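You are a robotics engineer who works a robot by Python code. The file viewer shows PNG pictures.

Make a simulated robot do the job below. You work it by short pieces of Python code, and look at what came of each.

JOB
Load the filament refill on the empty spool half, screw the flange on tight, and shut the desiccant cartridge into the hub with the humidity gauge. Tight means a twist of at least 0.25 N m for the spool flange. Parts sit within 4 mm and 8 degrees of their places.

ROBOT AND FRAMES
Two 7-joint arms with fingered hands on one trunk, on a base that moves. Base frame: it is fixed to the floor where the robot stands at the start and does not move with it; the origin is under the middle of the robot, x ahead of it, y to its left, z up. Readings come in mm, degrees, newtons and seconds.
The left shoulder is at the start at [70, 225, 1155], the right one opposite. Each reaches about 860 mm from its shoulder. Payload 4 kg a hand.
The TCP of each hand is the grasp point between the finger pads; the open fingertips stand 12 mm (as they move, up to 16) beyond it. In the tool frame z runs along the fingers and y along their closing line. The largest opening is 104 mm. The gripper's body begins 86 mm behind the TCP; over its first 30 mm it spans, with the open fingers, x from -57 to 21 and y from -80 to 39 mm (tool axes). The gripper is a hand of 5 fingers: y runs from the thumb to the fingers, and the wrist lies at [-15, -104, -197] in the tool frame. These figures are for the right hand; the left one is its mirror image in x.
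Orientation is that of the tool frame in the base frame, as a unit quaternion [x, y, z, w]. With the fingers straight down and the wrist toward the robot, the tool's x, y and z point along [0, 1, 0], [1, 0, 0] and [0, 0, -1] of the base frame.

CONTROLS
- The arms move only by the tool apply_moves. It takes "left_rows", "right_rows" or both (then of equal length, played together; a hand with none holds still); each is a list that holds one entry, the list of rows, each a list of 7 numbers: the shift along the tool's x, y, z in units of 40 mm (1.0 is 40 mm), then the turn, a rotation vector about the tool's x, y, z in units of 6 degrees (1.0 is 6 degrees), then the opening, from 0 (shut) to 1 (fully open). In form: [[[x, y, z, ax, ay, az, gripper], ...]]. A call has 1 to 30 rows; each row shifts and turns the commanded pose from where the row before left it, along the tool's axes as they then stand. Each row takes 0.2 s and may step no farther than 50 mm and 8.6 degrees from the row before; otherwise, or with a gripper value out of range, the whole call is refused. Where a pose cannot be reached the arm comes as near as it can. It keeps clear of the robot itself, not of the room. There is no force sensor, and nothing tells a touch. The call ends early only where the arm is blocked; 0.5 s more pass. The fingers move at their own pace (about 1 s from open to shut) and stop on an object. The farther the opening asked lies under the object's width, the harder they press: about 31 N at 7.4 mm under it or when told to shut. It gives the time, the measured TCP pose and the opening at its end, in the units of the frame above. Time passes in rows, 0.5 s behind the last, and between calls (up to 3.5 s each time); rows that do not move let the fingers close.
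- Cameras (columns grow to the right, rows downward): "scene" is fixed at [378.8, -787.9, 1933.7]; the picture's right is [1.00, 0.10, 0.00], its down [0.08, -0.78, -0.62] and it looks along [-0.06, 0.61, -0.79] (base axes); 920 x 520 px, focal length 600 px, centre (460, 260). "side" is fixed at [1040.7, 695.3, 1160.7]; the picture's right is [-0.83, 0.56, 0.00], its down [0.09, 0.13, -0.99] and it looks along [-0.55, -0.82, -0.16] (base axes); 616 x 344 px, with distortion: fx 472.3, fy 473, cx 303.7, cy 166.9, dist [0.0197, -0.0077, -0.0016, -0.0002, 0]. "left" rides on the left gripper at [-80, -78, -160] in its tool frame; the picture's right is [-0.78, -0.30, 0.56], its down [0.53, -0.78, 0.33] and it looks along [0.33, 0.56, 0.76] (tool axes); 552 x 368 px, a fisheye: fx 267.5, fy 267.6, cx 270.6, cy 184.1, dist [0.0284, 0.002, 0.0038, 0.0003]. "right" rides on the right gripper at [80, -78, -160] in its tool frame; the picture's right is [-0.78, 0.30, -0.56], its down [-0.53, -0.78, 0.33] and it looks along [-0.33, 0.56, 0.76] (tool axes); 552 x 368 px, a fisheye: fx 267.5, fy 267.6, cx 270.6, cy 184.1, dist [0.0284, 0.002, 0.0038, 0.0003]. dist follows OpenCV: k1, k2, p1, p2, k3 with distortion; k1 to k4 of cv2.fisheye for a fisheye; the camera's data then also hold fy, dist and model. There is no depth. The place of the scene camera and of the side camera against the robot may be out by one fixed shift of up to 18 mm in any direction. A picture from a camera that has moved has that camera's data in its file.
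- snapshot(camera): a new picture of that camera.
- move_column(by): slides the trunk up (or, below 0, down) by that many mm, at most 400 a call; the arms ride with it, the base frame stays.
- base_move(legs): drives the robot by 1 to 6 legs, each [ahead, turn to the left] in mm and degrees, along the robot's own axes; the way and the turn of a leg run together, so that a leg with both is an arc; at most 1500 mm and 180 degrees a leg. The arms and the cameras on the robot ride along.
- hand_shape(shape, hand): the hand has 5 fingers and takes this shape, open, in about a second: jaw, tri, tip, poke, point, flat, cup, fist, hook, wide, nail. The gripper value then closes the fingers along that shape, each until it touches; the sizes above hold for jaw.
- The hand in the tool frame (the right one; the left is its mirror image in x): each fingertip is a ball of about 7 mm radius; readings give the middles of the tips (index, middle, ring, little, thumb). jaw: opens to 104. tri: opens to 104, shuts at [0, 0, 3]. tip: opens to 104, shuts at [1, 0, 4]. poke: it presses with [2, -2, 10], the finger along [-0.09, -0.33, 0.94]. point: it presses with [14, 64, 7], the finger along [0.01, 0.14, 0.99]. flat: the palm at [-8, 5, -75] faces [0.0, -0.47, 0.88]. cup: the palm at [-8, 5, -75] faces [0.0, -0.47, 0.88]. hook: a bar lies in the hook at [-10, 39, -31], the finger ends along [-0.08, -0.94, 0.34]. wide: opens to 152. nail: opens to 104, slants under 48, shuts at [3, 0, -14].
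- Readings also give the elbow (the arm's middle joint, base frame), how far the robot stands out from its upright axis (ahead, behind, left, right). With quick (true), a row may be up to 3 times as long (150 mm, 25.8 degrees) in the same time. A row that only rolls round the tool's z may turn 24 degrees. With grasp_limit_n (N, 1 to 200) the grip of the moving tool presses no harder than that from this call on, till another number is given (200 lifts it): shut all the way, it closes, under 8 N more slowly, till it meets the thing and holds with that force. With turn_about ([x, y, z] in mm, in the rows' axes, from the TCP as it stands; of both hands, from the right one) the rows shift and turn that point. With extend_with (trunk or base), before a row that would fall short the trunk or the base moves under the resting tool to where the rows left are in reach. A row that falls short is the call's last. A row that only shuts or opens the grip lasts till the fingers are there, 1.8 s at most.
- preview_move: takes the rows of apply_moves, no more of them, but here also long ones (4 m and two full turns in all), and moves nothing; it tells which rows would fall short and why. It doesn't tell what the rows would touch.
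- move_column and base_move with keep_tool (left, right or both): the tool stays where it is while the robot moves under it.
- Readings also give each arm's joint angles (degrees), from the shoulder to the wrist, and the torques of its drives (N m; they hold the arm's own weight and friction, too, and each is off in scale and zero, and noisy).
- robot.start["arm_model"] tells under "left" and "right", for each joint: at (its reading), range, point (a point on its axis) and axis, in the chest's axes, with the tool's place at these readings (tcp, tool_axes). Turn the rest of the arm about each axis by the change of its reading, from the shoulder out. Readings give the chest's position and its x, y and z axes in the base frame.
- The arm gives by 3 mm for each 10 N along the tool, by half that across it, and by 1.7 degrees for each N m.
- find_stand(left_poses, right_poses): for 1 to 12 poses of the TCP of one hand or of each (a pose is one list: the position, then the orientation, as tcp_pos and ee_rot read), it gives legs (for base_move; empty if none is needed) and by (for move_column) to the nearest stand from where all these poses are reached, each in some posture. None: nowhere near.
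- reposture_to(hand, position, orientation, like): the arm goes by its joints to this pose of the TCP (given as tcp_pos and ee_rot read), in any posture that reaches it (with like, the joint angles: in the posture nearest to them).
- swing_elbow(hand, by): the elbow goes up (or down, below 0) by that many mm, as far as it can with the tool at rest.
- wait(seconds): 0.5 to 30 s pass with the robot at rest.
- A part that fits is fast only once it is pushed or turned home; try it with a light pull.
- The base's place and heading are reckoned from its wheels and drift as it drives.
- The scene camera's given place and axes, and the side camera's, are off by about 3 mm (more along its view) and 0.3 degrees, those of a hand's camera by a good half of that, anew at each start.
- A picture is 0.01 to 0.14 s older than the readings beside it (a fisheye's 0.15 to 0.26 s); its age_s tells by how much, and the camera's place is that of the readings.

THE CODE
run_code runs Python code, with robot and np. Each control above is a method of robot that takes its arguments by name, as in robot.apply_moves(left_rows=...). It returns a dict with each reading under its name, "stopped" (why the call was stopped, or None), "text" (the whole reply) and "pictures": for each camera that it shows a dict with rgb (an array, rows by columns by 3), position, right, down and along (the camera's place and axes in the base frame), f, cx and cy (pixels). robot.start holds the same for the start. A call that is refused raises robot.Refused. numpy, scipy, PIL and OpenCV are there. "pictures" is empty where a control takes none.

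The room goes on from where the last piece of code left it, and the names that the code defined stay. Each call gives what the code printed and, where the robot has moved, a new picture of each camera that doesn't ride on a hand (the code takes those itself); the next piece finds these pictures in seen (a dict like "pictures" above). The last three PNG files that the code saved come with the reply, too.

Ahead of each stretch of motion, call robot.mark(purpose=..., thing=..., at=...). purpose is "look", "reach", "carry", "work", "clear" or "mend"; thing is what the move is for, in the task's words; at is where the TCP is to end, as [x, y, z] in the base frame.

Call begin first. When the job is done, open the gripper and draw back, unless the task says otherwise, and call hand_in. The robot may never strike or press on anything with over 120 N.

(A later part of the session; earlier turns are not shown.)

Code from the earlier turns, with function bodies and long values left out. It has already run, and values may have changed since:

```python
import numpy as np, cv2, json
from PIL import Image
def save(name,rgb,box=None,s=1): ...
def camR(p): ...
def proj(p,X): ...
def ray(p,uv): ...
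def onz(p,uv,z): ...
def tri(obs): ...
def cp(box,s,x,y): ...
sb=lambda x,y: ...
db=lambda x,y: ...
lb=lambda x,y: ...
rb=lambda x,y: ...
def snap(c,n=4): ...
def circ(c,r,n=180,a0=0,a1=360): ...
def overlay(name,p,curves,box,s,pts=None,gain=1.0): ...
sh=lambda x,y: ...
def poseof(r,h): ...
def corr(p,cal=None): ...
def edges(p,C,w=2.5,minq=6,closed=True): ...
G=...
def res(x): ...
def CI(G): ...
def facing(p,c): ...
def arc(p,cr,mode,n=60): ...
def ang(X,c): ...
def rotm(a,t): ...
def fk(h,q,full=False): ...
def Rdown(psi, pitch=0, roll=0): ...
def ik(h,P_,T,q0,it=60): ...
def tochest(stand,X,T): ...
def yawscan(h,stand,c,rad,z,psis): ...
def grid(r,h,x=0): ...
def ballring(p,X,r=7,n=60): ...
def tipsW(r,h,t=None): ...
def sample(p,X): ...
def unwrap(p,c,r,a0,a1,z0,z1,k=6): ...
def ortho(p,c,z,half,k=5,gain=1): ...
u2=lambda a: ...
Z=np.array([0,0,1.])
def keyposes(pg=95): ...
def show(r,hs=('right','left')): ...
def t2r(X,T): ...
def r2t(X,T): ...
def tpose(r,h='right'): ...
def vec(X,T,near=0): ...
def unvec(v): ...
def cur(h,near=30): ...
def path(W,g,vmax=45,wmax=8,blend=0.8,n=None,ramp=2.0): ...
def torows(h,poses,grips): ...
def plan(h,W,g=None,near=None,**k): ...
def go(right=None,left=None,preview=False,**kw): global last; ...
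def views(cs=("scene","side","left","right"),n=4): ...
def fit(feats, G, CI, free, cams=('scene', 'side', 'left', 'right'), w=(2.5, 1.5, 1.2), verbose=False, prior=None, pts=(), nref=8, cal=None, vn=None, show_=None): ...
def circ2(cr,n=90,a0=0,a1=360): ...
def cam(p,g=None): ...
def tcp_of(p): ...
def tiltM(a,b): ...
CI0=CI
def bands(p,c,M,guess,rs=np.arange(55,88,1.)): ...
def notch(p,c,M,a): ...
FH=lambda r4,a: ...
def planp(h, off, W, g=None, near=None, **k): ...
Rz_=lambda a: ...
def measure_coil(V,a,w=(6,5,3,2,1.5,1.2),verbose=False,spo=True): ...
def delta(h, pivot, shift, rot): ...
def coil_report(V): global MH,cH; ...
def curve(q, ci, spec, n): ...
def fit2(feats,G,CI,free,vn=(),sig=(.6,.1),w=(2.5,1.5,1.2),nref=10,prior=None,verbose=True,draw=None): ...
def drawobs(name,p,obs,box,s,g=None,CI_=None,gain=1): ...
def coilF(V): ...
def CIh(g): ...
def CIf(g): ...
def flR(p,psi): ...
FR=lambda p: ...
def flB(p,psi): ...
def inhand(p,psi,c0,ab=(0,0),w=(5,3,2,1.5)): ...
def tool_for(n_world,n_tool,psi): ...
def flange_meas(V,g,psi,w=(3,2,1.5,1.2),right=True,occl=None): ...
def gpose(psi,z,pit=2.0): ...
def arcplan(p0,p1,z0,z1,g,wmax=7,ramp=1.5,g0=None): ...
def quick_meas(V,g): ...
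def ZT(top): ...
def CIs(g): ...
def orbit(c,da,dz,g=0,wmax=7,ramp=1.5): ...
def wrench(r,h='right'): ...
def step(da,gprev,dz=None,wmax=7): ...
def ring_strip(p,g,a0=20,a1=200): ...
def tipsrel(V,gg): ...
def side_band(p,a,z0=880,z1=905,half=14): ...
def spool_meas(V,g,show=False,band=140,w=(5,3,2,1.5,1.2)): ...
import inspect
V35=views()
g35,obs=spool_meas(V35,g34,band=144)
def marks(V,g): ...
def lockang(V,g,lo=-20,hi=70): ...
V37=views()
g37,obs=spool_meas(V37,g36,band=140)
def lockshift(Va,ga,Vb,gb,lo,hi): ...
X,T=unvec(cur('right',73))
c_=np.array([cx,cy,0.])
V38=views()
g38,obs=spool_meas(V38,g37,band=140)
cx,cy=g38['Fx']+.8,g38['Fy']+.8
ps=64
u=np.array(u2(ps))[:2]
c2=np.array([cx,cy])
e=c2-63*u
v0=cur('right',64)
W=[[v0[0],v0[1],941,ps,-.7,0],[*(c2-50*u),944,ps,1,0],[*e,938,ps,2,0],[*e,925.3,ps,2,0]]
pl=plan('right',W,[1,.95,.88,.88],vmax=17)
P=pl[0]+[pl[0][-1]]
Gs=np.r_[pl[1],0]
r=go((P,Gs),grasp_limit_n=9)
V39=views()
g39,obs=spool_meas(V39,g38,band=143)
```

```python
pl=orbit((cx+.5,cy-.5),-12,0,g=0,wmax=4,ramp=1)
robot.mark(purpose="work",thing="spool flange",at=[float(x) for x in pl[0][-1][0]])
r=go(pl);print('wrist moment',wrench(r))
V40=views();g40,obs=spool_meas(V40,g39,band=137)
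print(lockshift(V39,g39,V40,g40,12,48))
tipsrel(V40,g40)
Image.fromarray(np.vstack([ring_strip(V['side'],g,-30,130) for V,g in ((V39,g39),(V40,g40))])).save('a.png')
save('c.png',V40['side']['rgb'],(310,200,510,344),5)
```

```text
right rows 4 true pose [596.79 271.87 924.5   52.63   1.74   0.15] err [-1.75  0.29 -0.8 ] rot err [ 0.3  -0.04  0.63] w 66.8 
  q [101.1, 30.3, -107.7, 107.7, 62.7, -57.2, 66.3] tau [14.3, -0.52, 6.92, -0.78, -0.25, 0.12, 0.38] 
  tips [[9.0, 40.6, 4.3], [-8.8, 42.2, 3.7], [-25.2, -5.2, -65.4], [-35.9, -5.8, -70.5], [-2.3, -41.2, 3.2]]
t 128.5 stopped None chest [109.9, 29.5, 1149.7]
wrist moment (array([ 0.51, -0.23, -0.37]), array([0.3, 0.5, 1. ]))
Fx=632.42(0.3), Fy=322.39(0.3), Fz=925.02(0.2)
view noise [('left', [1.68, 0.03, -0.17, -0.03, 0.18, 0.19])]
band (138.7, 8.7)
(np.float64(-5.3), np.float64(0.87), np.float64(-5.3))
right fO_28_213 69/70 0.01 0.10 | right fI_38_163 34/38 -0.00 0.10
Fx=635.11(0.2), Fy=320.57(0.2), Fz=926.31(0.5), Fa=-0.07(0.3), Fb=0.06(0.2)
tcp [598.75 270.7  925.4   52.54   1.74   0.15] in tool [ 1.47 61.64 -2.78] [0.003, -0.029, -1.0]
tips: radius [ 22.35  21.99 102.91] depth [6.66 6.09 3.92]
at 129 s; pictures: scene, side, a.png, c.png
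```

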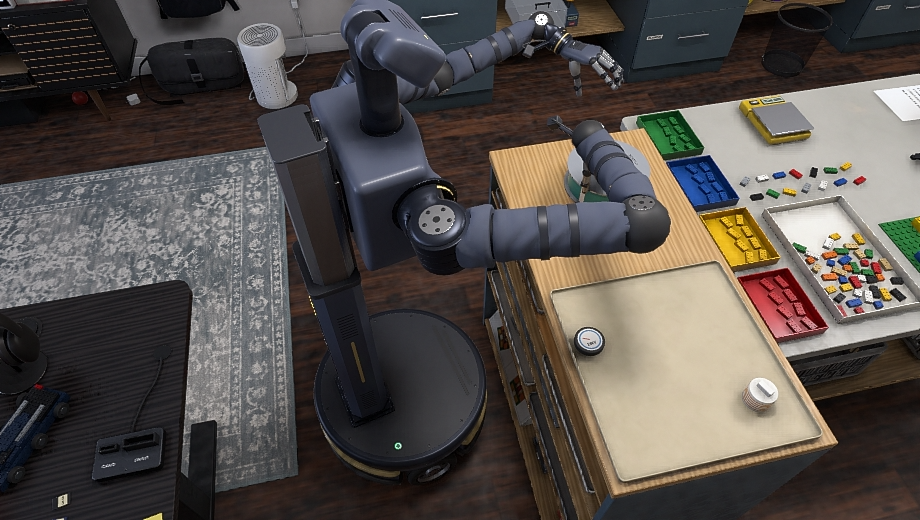

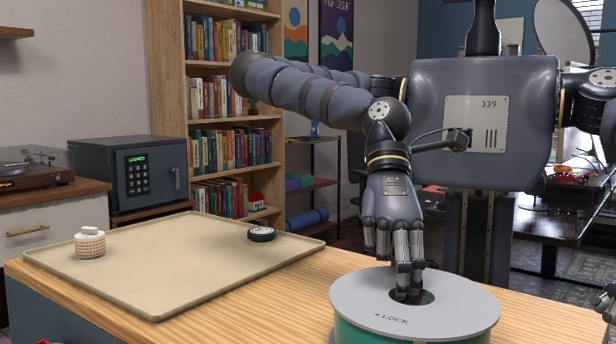

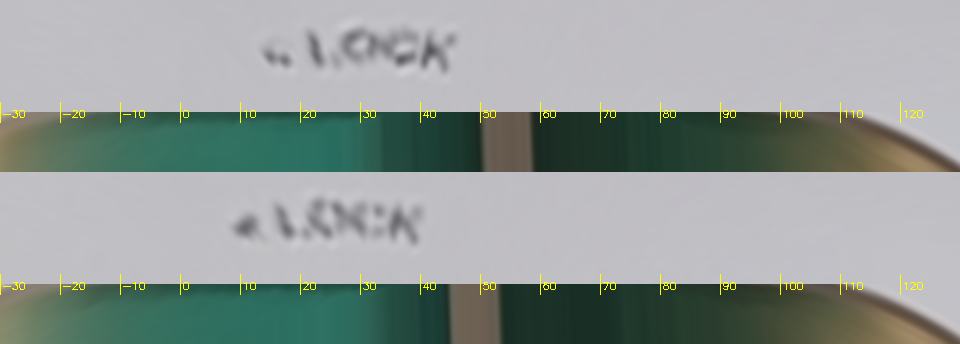

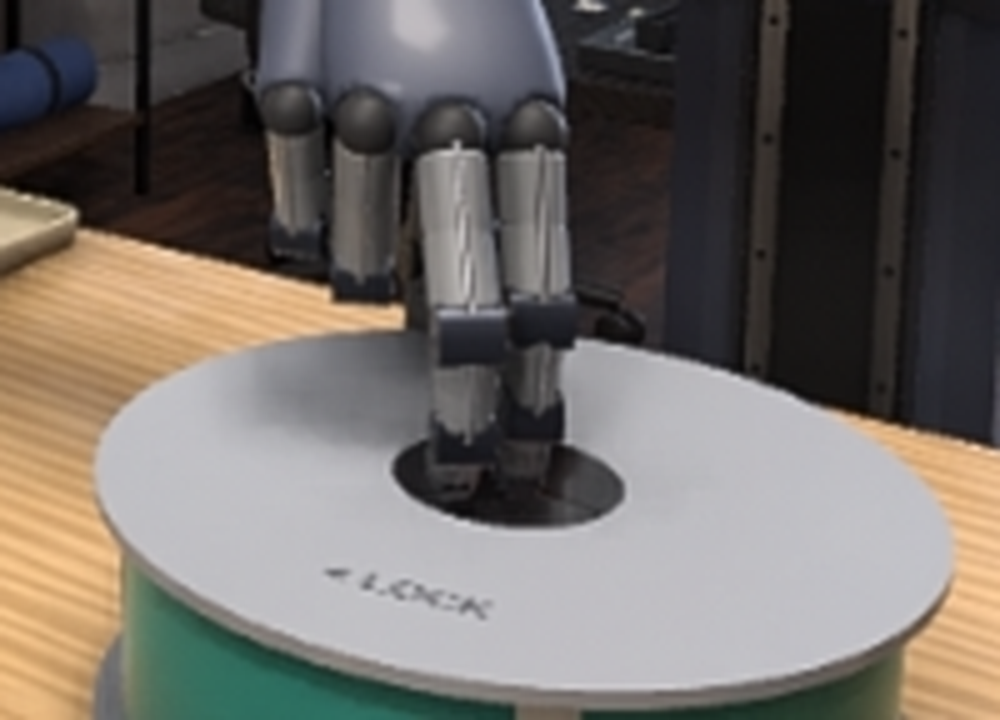

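```python
v0=cur('right',52);X,T=unvec(v0)
cp=np.array([896.1,-239.7])
W=[[v0[0],v0[1],946,52,1,0],[v0[0]+50,v0[1]-90,985,50,0,0],[cp[0]-25,cp[1]+45,985,39,-2.5,0],[*cp,948,38,-2.5,0]]
pl=plan('right',W,[.9,.75,.36,.34],vmax=44)
P=[(X,T),(X+Z*3,T)]+[(p_[0]+Z*(4 if i<2 else 0),p_[1]) for i,p_ in enumerate(pl[0])];Gs=np.r_[.88,.9,np.where(np.arange(len(pl[1]))<3,.9,pl[1])]
for p_,g_ in zip(P,Gs): print(vec(*p_,45),round(g_,2))
go((P,Gs),preview=True);
```

```text
[598.53 271.57 925.3   52.     2.     0.  ] 0.88
[598.53 271.57 928.3   52.     2.     0.  ] 0.9
[598.54 271.55 939.81  52.     1.49   0.  ] 0.9
[608.98 252.75 956.53  51.58   0.87   0.  ] 0.9
[627.36 219.67 968.49  50.85   0.42   0.  ] 0.9
[646.87 184.96 980.88  50.03   0.07   0.  ] 0.76
[667.66 149.23 985.    49.05  -0.21   0.  ] 0.72
[689.09 113.01 985.    48.    -0.46   0.  ] 0.68
[710.52  76.78 985.    46.94  -0.7    0.  ] 0.64
[731.94  40.55 985.    45.88  -0.94   0.  ] 0.6
[753.37   4.32 985.    44.82  -1.18   0.  ] 0.57
[774.8  -31.9  985.    43.76  -1.42   0.  ] 0.53
[796.23 -68.13 985.    42.7   -1.66   0.  ] 0.49
[ 817.66 -104.36  985.     41.64   -1.9     0.  ] 0.45
[ 839.09 -140.58  985.     40.58   -2.14    0.  ] 0.42
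[ 860.32 -176.55  983.98   39.54   -2.37    0.  ] 0.38
[ 879.31 -209.58  971.61   38.68   -2.49    0.  ] 0.35
[ 891.95 -232.23  954.14   38.17   -2.5     0.  ] 0.34
[ 896.1 -239.7  948.    38.    -2.5    0. ] 0.34
every row is in reach
right fingertips at the last pose, as now bent (base frame): [[926.0, -200.0, 948.0], [937.0, -212.0, 948.0], [909.0, -257.0, 1015.0], [915.0, -266.0, 1020.0], [869.0, -260.0, 945.0]]
at 129 s; pictures: scene, side
```

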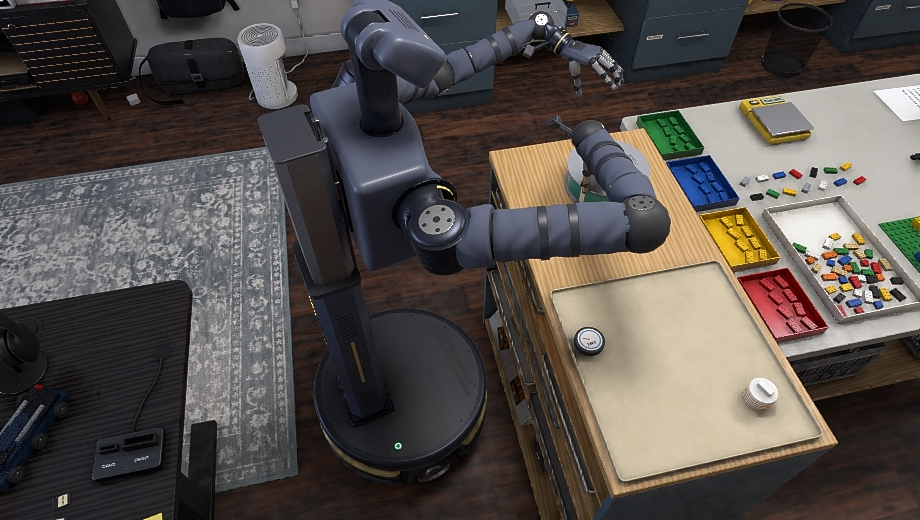

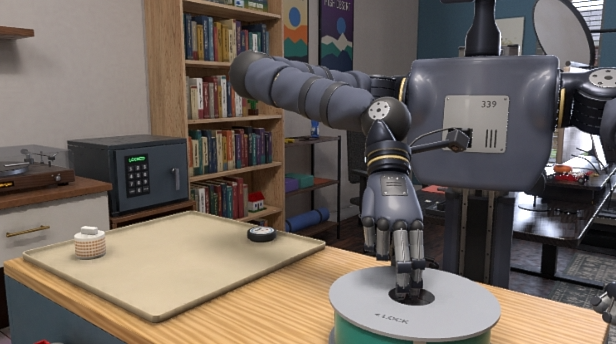

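```python
P[1]=(X+Z*.5,T)
robot.mark(purpose="clear",thing="spool flange",at=[float(x) for x in P[3][0]])
robot.mark(purpose="reach",thing="desiccant cartridge",at=[float(cp[0]),float(cp[1]),948.])
r=go((P,Gs))
V41=views();g41,obs=spool_meas(V41,g40,band=138)
print(lockshift(V40,g40,V41,g41,6,44))
save('a.png',V41['right']['rgb'],(120,80,360,320),4)
save('b.png',V41['side']['rgb'],(30,150,190,280),6)
save('c.png',V41['scene']['rgb'],(690,290,830,430),6)
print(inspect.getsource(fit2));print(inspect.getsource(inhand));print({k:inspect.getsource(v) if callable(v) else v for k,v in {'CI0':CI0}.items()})
```

```text
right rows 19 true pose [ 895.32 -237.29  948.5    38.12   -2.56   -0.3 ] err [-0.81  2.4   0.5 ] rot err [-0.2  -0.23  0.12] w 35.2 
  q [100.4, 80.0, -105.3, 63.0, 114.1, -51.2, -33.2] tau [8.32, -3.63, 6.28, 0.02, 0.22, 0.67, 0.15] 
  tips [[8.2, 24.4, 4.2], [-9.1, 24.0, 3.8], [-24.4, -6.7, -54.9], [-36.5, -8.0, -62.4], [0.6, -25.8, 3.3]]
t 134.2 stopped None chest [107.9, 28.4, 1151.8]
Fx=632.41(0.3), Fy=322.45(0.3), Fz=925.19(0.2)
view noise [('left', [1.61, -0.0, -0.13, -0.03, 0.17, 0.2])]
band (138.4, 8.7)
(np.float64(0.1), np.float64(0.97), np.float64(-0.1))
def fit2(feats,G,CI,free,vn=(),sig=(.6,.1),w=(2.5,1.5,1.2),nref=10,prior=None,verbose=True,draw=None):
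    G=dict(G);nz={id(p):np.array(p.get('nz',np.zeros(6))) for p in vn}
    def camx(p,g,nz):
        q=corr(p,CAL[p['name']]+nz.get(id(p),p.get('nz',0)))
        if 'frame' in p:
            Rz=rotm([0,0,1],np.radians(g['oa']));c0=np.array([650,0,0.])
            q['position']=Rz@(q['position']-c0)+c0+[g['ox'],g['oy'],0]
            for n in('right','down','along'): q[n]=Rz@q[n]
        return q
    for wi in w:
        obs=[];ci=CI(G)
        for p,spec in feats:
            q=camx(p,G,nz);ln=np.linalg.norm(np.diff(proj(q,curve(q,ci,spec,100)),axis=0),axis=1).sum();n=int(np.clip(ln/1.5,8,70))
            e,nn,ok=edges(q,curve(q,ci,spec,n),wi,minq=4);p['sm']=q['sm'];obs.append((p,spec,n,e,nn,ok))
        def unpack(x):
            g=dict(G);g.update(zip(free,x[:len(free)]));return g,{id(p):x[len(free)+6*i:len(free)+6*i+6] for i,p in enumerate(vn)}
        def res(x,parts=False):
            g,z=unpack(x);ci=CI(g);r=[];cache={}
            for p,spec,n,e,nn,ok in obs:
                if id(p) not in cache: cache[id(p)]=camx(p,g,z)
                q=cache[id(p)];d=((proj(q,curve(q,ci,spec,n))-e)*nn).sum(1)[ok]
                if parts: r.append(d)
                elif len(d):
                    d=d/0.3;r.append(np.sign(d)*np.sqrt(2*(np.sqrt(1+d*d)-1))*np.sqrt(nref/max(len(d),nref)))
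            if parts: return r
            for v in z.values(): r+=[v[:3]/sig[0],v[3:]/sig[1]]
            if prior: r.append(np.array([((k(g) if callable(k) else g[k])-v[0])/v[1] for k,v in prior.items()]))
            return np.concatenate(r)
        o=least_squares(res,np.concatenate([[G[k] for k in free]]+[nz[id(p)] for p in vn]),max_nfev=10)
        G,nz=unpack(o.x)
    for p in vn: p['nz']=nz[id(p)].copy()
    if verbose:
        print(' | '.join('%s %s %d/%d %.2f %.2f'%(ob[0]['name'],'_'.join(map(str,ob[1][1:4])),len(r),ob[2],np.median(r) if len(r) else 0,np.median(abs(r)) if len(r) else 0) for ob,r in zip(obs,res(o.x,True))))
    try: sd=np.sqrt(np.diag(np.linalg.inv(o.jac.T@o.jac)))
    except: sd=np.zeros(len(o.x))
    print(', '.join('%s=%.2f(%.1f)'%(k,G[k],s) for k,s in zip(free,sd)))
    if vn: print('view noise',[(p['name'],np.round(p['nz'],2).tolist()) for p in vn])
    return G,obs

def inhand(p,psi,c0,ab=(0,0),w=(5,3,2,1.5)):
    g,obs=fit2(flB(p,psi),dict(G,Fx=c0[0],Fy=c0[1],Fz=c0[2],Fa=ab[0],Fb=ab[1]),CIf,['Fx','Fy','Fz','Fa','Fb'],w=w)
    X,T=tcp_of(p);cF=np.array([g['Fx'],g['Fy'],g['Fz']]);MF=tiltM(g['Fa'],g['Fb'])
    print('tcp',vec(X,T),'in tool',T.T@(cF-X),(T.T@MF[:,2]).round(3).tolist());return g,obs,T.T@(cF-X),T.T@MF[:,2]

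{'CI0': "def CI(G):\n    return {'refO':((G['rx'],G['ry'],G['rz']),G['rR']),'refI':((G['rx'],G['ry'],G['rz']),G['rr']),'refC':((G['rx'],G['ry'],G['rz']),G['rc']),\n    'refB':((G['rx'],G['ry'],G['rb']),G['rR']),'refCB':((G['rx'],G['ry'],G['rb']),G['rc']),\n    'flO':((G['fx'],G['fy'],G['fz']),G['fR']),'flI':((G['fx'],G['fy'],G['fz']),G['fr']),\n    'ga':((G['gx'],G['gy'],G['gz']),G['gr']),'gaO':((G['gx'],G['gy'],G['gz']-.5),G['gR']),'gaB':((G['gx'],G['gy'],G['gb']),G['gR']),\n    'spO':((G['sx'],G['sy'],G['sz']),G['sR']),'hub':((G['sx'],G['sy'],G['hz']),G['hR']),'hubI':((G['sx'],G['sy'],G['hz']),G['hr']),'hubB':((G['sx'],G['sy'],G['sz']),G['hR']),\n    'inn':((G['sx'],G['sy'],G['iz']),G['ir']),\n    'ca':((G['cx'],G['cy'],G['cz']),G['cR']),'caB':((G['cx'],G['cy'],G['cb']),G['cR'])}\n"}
at 134 s; pictures: scene, side, a.png, b.png, c.png
```

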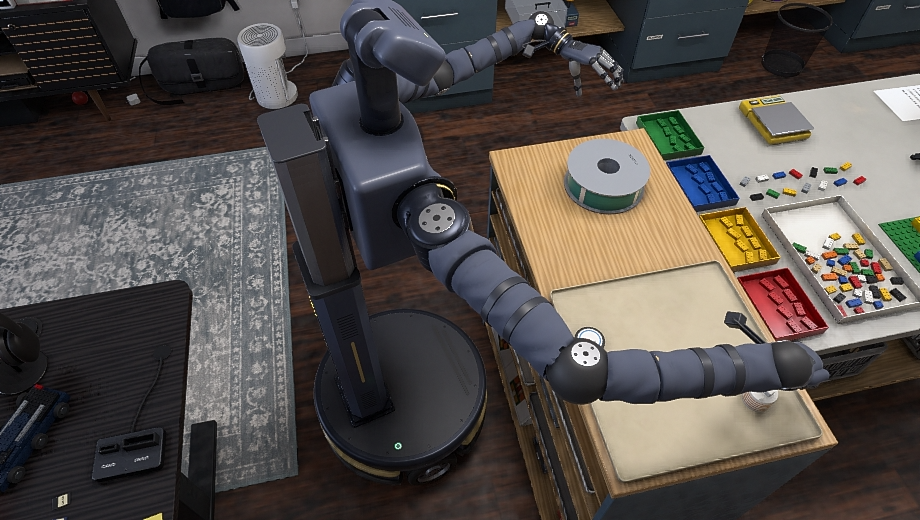

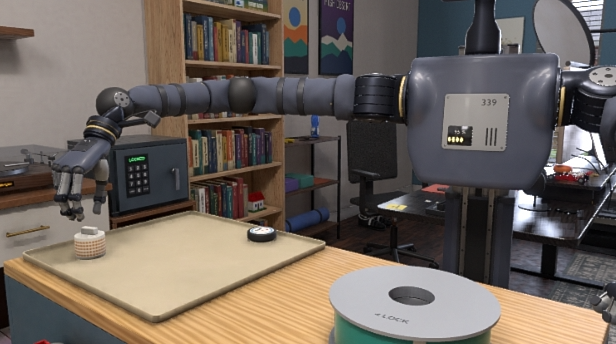

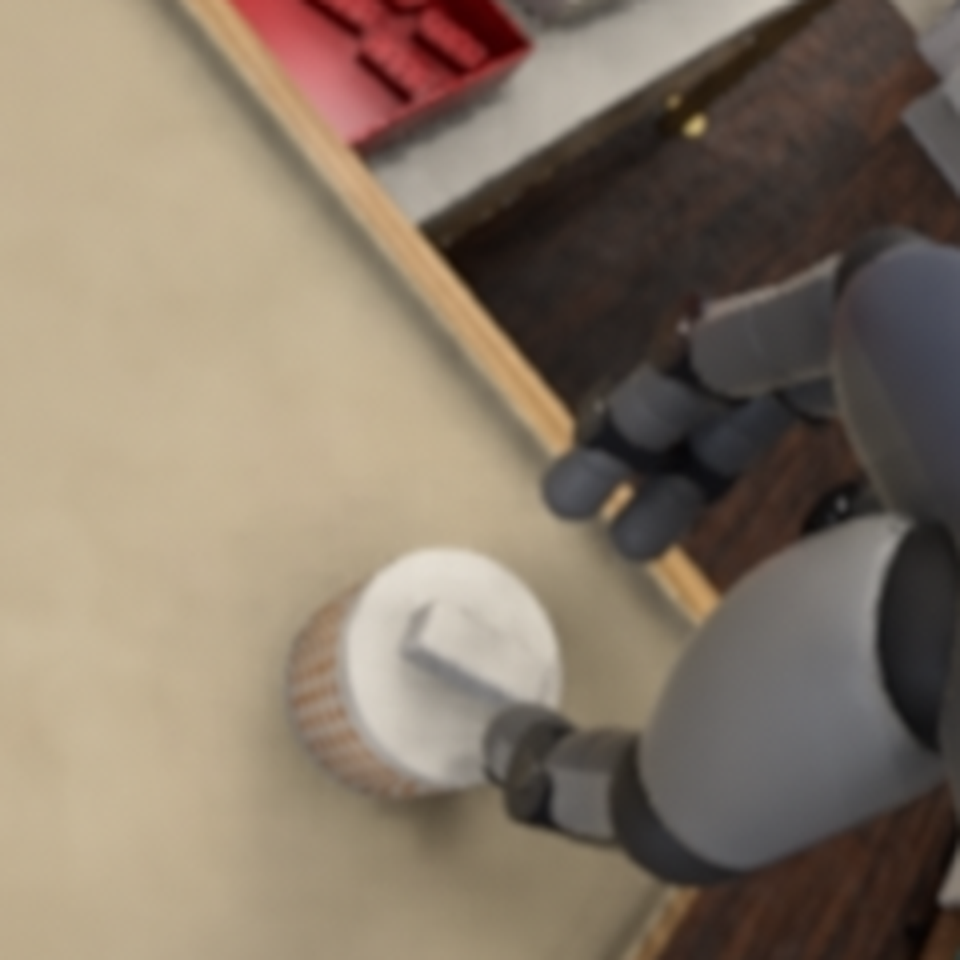

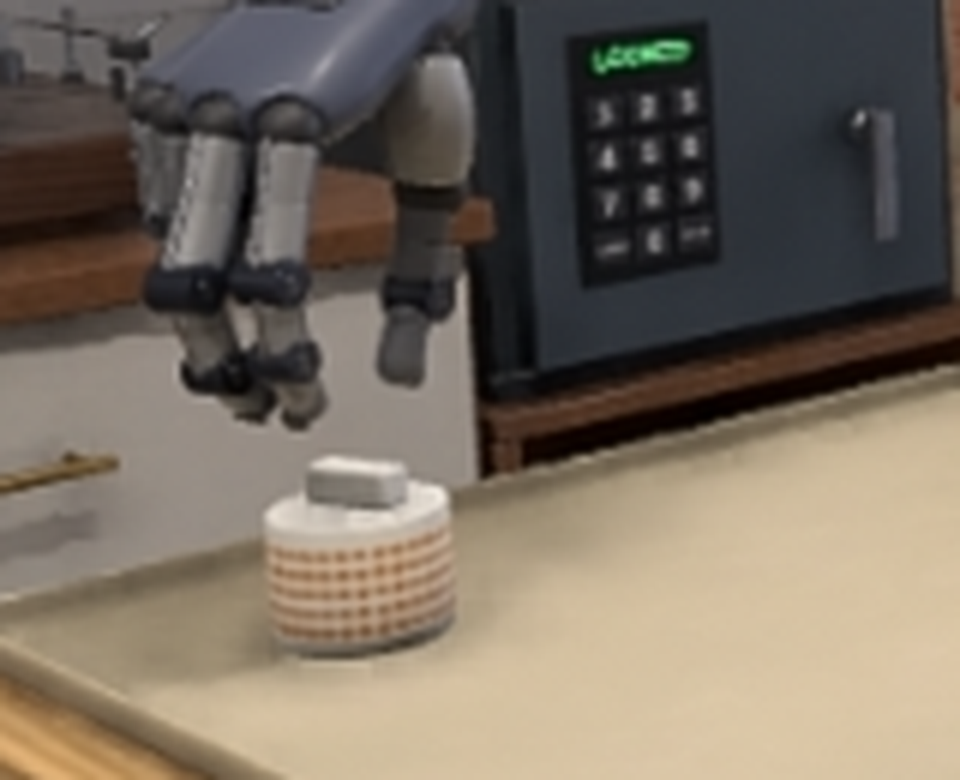

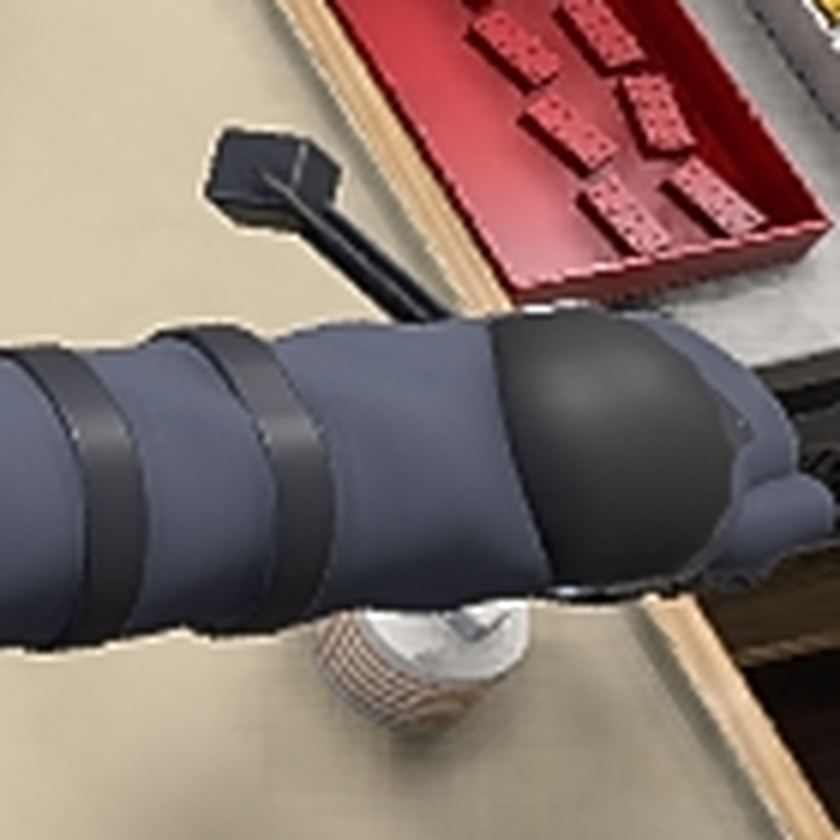

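```python
p=V41['right']
g,obs=fit2([(p,('c','ca',-60,150)),(p,('c','caB',130,230))],G,CI0,['cx','cy'],w=(4,2.5,1.5))
g2,obs=fit2([(p,('c','ca',-60,150)),(p,('c','caB',130,230))],g,CI0,['cx','cy','cR'],w=(2.5,1.5))
X,T=tcp_of(p);print(vec(X,T))
def tabbox(c,az,z0,z1,L=28,Wd=10):
    a=np.r_[np.array(u2(az))[:2],0];b=np.r_[np.array(u2(az+90))[:2],0];c=np.array([c[0],c[1],0])
    cs=[c+a*L/2*i+b*Wd/2*j for i,j in((1,1),(1,-1),(-1,-1),(-1,1),(1,1))]
    return [np.array([q+Z*z for q in cs]) for z in(z0,z1)]
cv=[circ((g['cx'],g['cy'],g['cz']),g['cR']),circ((g['cx'],g['cy'],g['cb']),g['cR'])]+tabbox((g['cx'],g['cy']),-52,904.2,916)
overlay('a.png',cam(p),cv,(180,200,280,300),9)
overlay('b.png',cam(V41['side']),cv,(60,210,120,270),14)
```

```text
right ca_-60_150 65/66 0.23 0.23 | right caB_130_230 30/30 0.07 0.30
cx=895.39(0.1), cy=-238.84(0.1)
right ca_-60_150 64/66 -0.00 0.10 | right caB_130_230 30/30 -0.11 0.33
cx=895.44(0.1), cy=-239.09(0.1), cR=25.93(0.1)
[ 896.57 -238.65  949.74   37.91   -2.63   -0.1 ]
at 134 s; pictures: a.png, b.png
```

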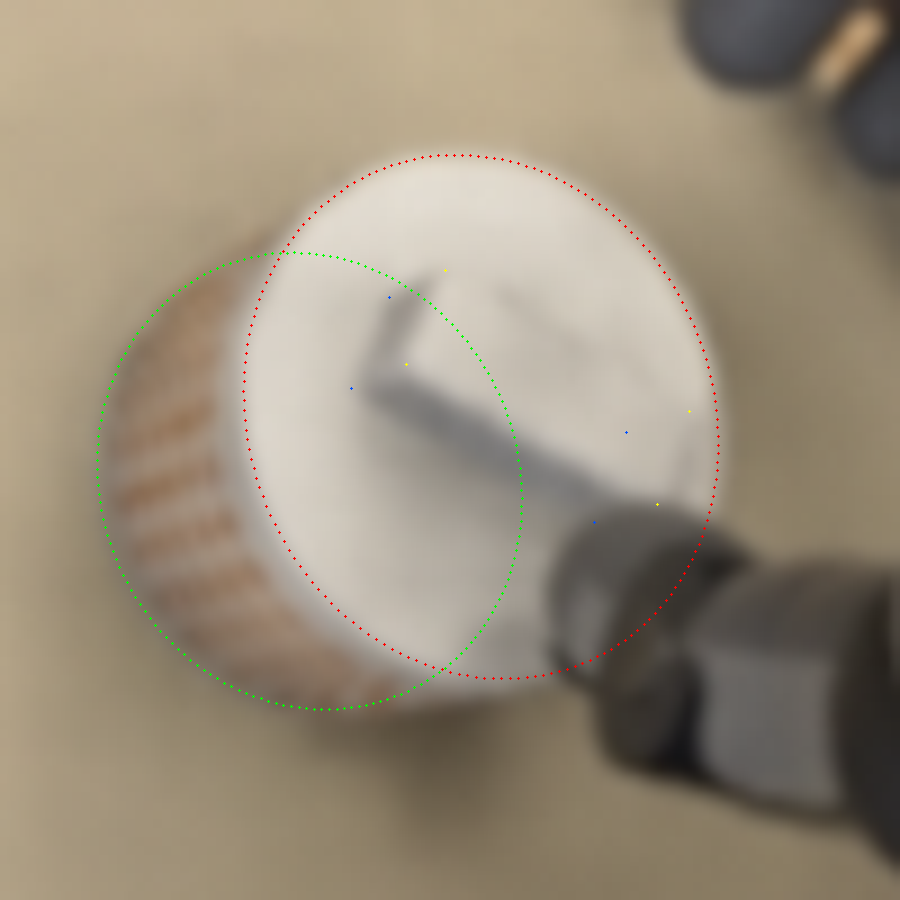

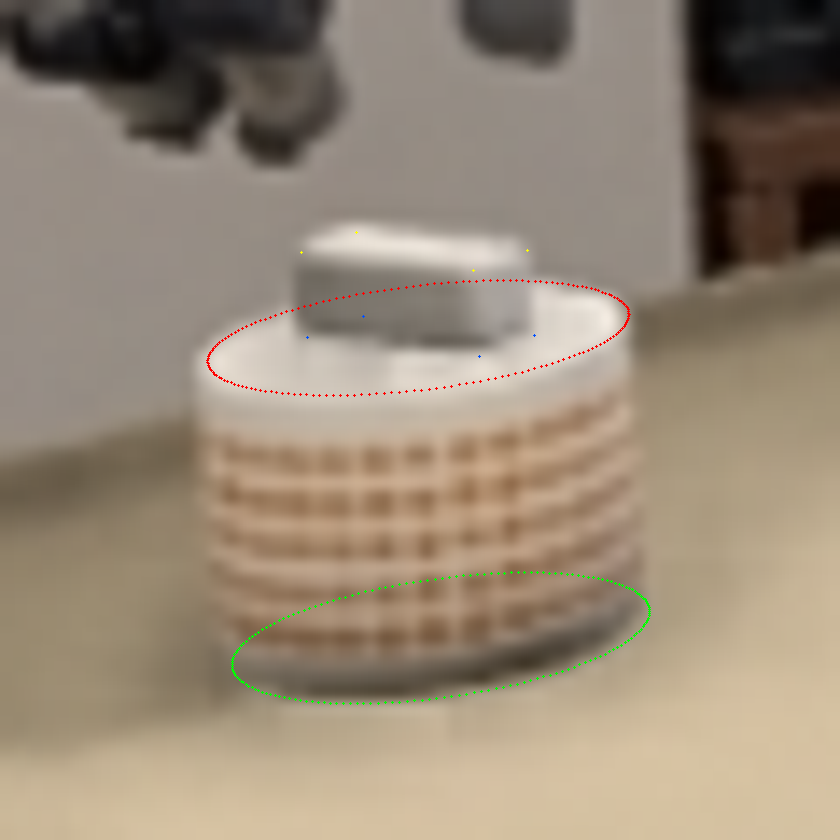

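```python
e=[895.2,-240.3,915.6,38.5,-2.5,0]
pl=plan('right',[e],[.27],vmax=12)
P=pl[0]+[pl[0][-1]];Gs=np.r_[pl[1],0]
robot.mark(purpose="reach",thing="desiccant cartridge",at=[float(x) for x in e[:3]])
r=go((P,Gs),grasp_limit_n=6)
V42=views(('side','right','left'))
save('a.png',V42['right']['rgb'],(180,140,340,300),6)
save('b.png',V42['side']['rgb'],(50,180,140,270),10)
```

```text
right rows 6 true pose [ 896.33 -236.11  919.4    38.53   -2.66   -0.26] err [1.08 4.21 3.8 ] rot err [-0.1  -0.29  0.03] w 8.6 
  q [95.4, 79.4, -105.4, 62.0, 118.1, -47.2, -36.7] tau [7.3, -1.05, 5.06, -0.35, 0.16, 0.4, 0.07] 
  tips [[9.2, 9.3, 4.2], [-9.4, 9.3, 3.8], [-24.4, -6.7, -54.9], [-36.5, -8.0, -62.4], [0.2, -15.0, 2.4]]
t 136.8 stopped None chest [107.6, 28.5, 1151.8]
at 137 s; pictures: scene, side, a.png, b.png
```

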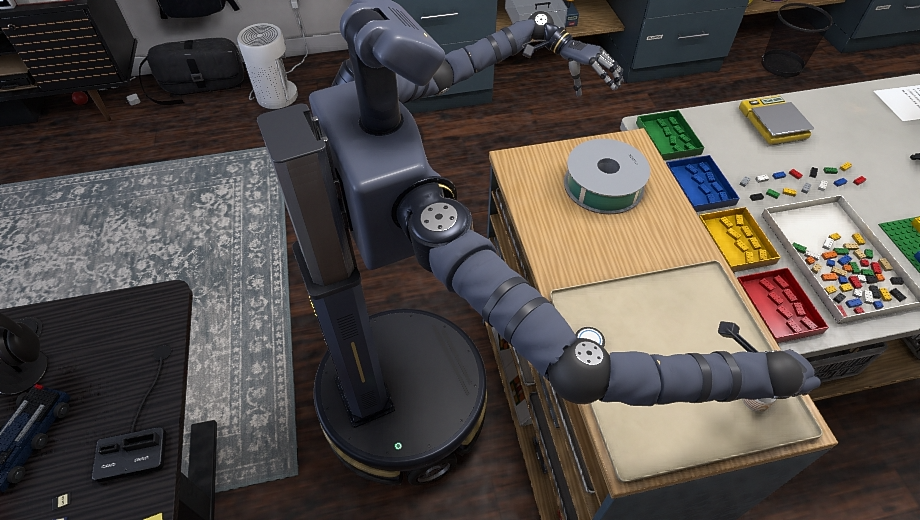

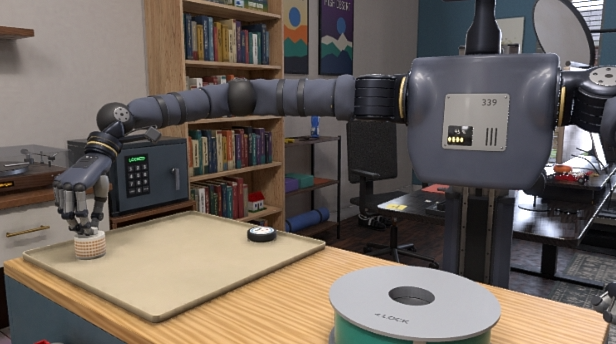

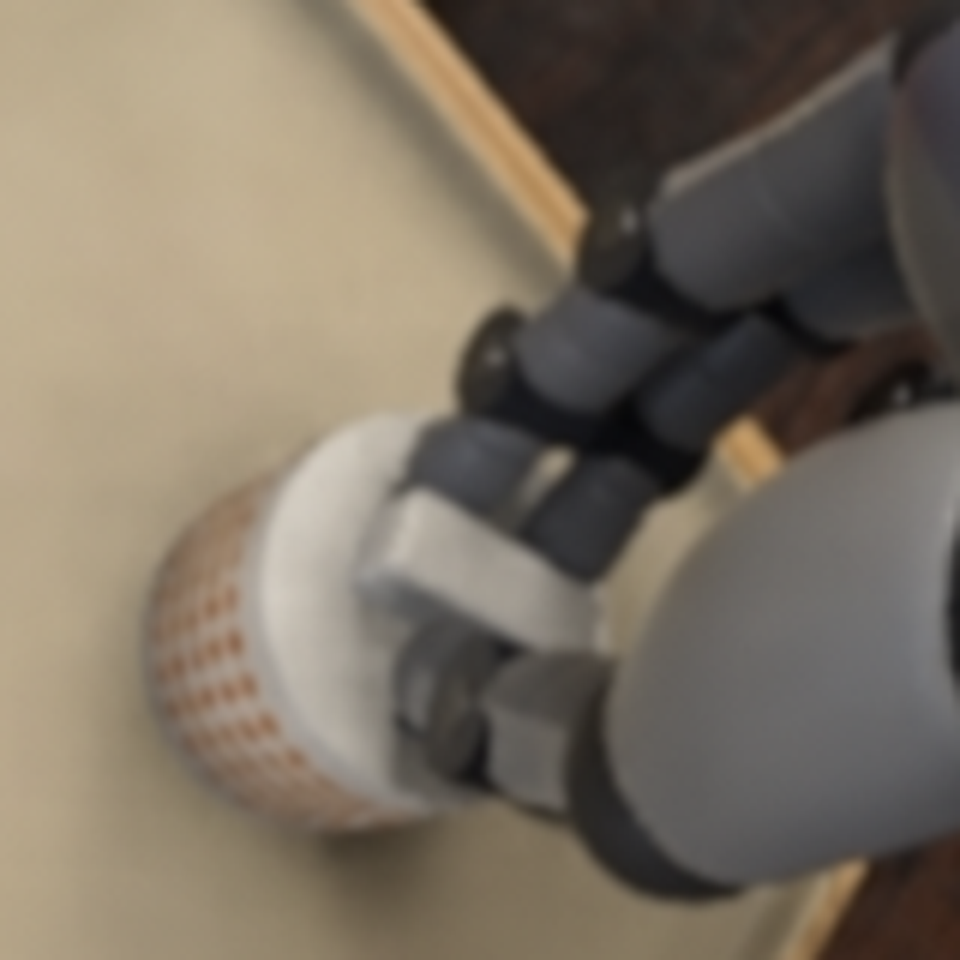

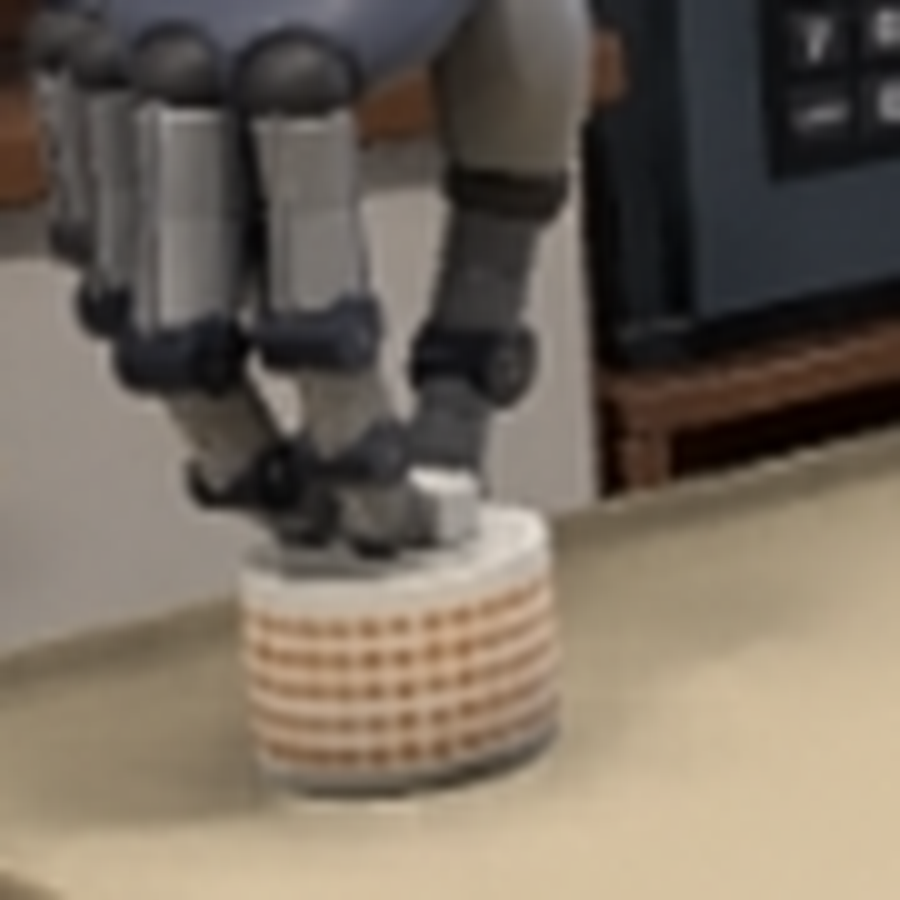

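```python
def CIc(g):
    M=tiltM(g['Ca'],g['Cb']);c=np.array([g['Cx'],g['Cy'],g['Cz']])
    d=CIs(g);d.update(cT=(c,g['CR'],M),cB=(c-g['Ch']*M[:,2],g['CRb'],M),cM=(c-g['Ch']*M[:,2],g['CR'],M));return d
G.update(Cx=895.4,Cy=-239.1,Cz=904.6,Ca=0,Cb=0,CR=25.95,CRb=25.3,Ch=42.0)
# shape from the free-standing views
F=[(V41['right'],('c','cT',-60,150)),(V41['right'],('c','cB',140,215)),(V41['right'],('s','cT','cM',1,.1,.8)),(V41['right'],('s','cT','cM',-1,.4,.8)),
   (V41['side'],('c','cT',150,200)),(V41['side'],('c','cB',30,130)),(V41['side'],('s','cT','cM',1,.1,.8)),(V41['side'],('s','cT','cM',-1,.1,.8))]
gc,obs=fit2(F,G,CIc,['Cx','Cy','Cz','CR','CRb','Ch'],vn=[V41['right'],V41['side']],sig=(1.2,.1),w=(2.5,1.5,1.2))
G.update({k:gc[k] for k in('CR','CRb','Ch')})
def cartF(p,psi):
    return [(p,('c','cT',psi+45,psi+160)),(p,('c','cB',psi+100,psi+175)),(p,('s','cT','cM',1,.1,.8)),(p,('s','cT','cM',-1,.3,.8))]
def cart_in(p,c0,ab=(0,0),free=('Cx','Cy','Cz','Ca','Cb'),w=(4,3,2,1.5),extra=(),name=None):
    X,T=tcp_of(p);psi=round(vec(X,T)[3])
    g,obs=fit2(cartF(p,psi)+list(extra),dict(G,Cx=c0[0],Cy=c0[1],Cz=c0[2],Ca=ab[0],Cb=ab[1]),CIc,list(free),w=w)
    c=np.array([g['Cx'],g['Cy'],g['Cz']]);M=tiltM(g['Ca'],g['Cb'])
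    print('tcp',vec(X,T),'top centre in tool',T.T@(c-X),(T.T@M[:,2]).round(3).tolist())
    if name:
        ci=CIc(g);pts=np.vstack([ob[3][ob[5]] for ob in obs if ob[0] is p])
        overlay(name,cam(p),[circ2(ci['cT'],120),circ2(ci['cB'],120)]+[ballring(cam(p),X+T@np.array(t)) for t in np.array(p['r']['right_fingertips'])[[0,1,4]]],(180,170,320,300),7,pts=pts)
    return g,T.T@(c-X),T.T@M[:,2]
gc2,offc,axc=cart_in(V42['right'],(895.4,-239,904.6),name='a.png')
gc3,offc,axc=cart_in(V42['right'],(895.4,-239,904.6),free=('Cx','Cy','Cz'),name='b.png')
```

```text
right cT_-60_150 66/67 -0.17 0.22 | right cB_140_215 23/23 -0.07 0.22 | right cT_cM_1 9/9 0.00 0.19 | right cT_cM_-1 5/8 0.45 0.45 | side cT_150_200 8/8 0.01 0.12 | side cB_30_130 16/16 -0.01 0.05 | side cT_cM_1 7/9 -0.01 0.11 | side cT_cM_-1 7/9 -0.00 0.20
Cx=895.76(1.2), Cy=-239.17(1.3), Cz=903.55(1.4), CR=26.25(0.1), CRb=26.03(0.3), Ch=40.71(0.5)
view noise [('right', [0.08, 0.03, 0.17, -0.03, 0.03, -0.04]), ('side', [-0.16, 0.04, 0.09, 0.01, 0.02, 0.01])]
right cT_83_198 44/44 -0.03 0.17 | right cB_138_213 26/26 -0.03 0.23 | right cT_cM_1 10/12 0.04 0.11 | right cT_cM_-1 5/8 0.17 0.17
Cx=895.45(0.3), Cy=-239.70(0.1), Cz=905.30(0.7), Ca=0.63(0.3), Cb=0.10(0.2)
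tcp [ 897.09 -237.61  918.87   38.42   -2.57   -0.19] top centre in tool [-0.57 -3.19 13.44] [-0.013, 0.039, -0.999]
right cT_83_198 44/44 -0.12 0.16 | right cB_138_213 26/26 0.05 0.19 | right cT_cM_1 10/12 -0.01 0.09 | right cT_cM_-1 5/8 0.26 0.26
Cx=895.33(0.3), Cy=-239.48(0.1), Cz=905.65(0.6)
tcp [ 897.09 -237.61  918.87   38.42   -2.57   -0.19] top centre in tool [-0.33 -3.13 13.1 ] [-0.003, 0.045, -0.999]
at 137 s; pictures: a.png, b.png
```

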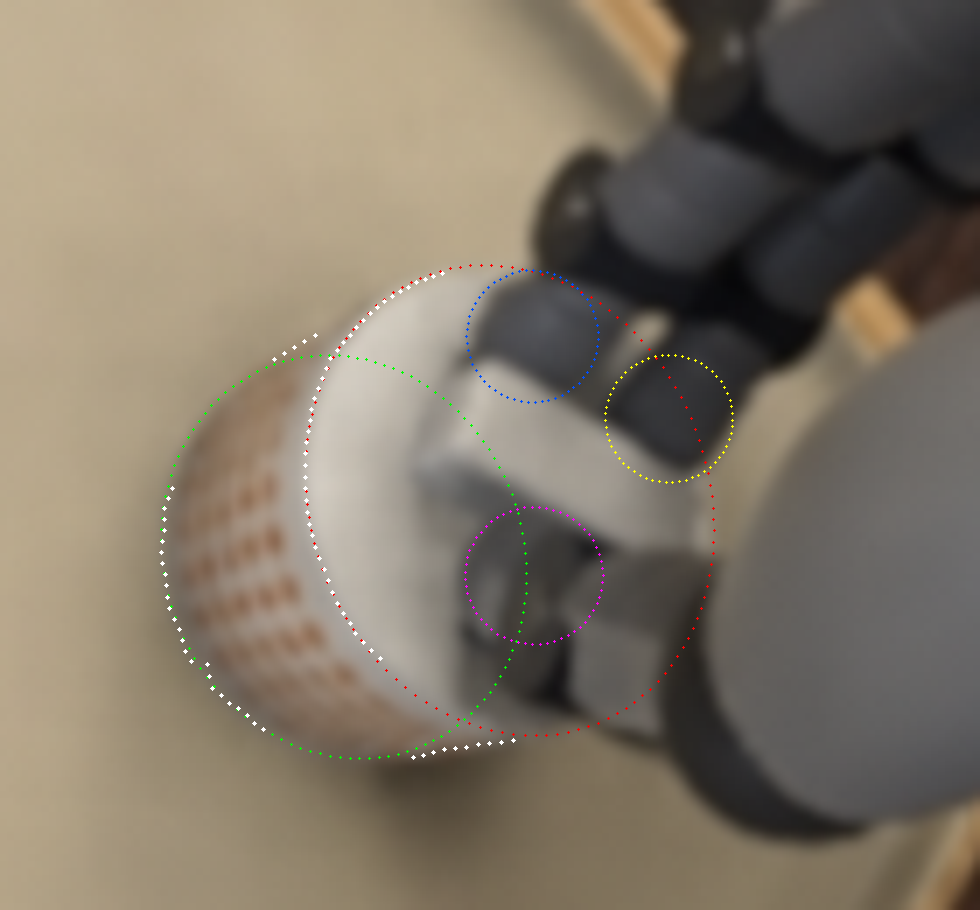

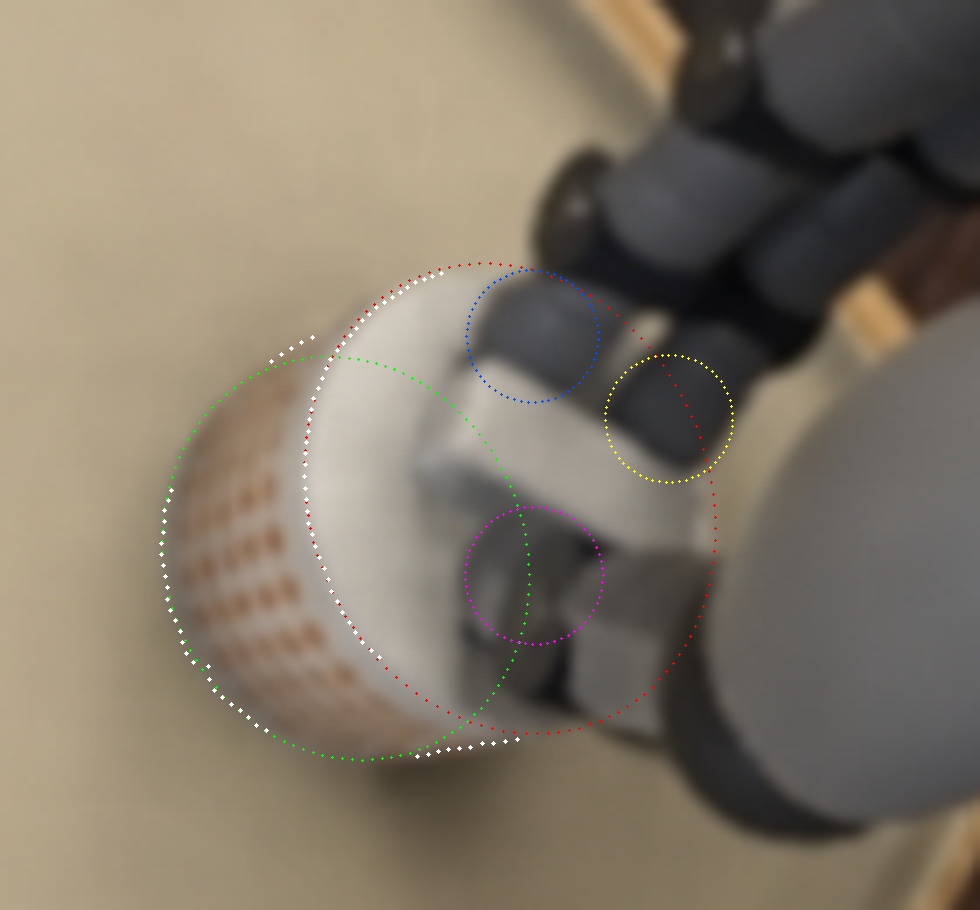

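```python
v0=cur('right',38)
e=v0+[0,0,26,0,0,0]
pl=plan('right',[e],[0],vmax=9)
robot.mark(purpose="carry",thing="desiccant cartridge",at=[float(x) for x in e[:3]])
r=go(pl)
V43=views(('side','right'))
X,T=tcp_of(V43['right'])
gc4,offc,axc=cart_in(V43['right'],X+T@np.array([-.4,-3.1,13.2]),name='a.png')
save('b.png',V43['side']['rgb'],(50,175,140,265),10)
```

```text
right rows 5 true pose [ 894.6  -238.49  942.4    38.53   -2.61   -0.16] err [-0.62  1.81  0.8 ] rot err [-0.05 -0.18  0.03] w 8.0 
  q [98.1, 80.2, -103.7, 63.0, 114.7, -50.8, -34.2] tau [9.58, -2.85, 6.67, 0.04, 0.28, 0.71, 0.17] 
  tips [[9.3, 7.8, 4.0], [-8.7, 9.2, 4.3], [-24.7, -5.8, -65.1], [-36.4, -5.9, -70.4], [0.2, -15.0, 2.4]]
t 138.3 stopped None chest [108.1, 28.3, 1151.8]
right cT_83_198 43/43 0.01 0.10 | right cB_138_213 19/25 -0.04 0.24 | right cT_cM_1 7/11 0.05 0.11 | right cT_cM_-1 6/8 0.13 0.18
Cx=896.66(0.3), Cy=-240.41(0.1), Cz=924.19(0.7), Ca=-0.05(0.3), Cb=-0.41(0.2)
tcp [ 895.98 -238.1   942.18   38.47   -2.76   -0.06] top centre in tool [-2.22 -1.77 17.93] [0.004, 0.043, -0.999]
at 138 s; pictures: scene, side, a.png, b.png
```

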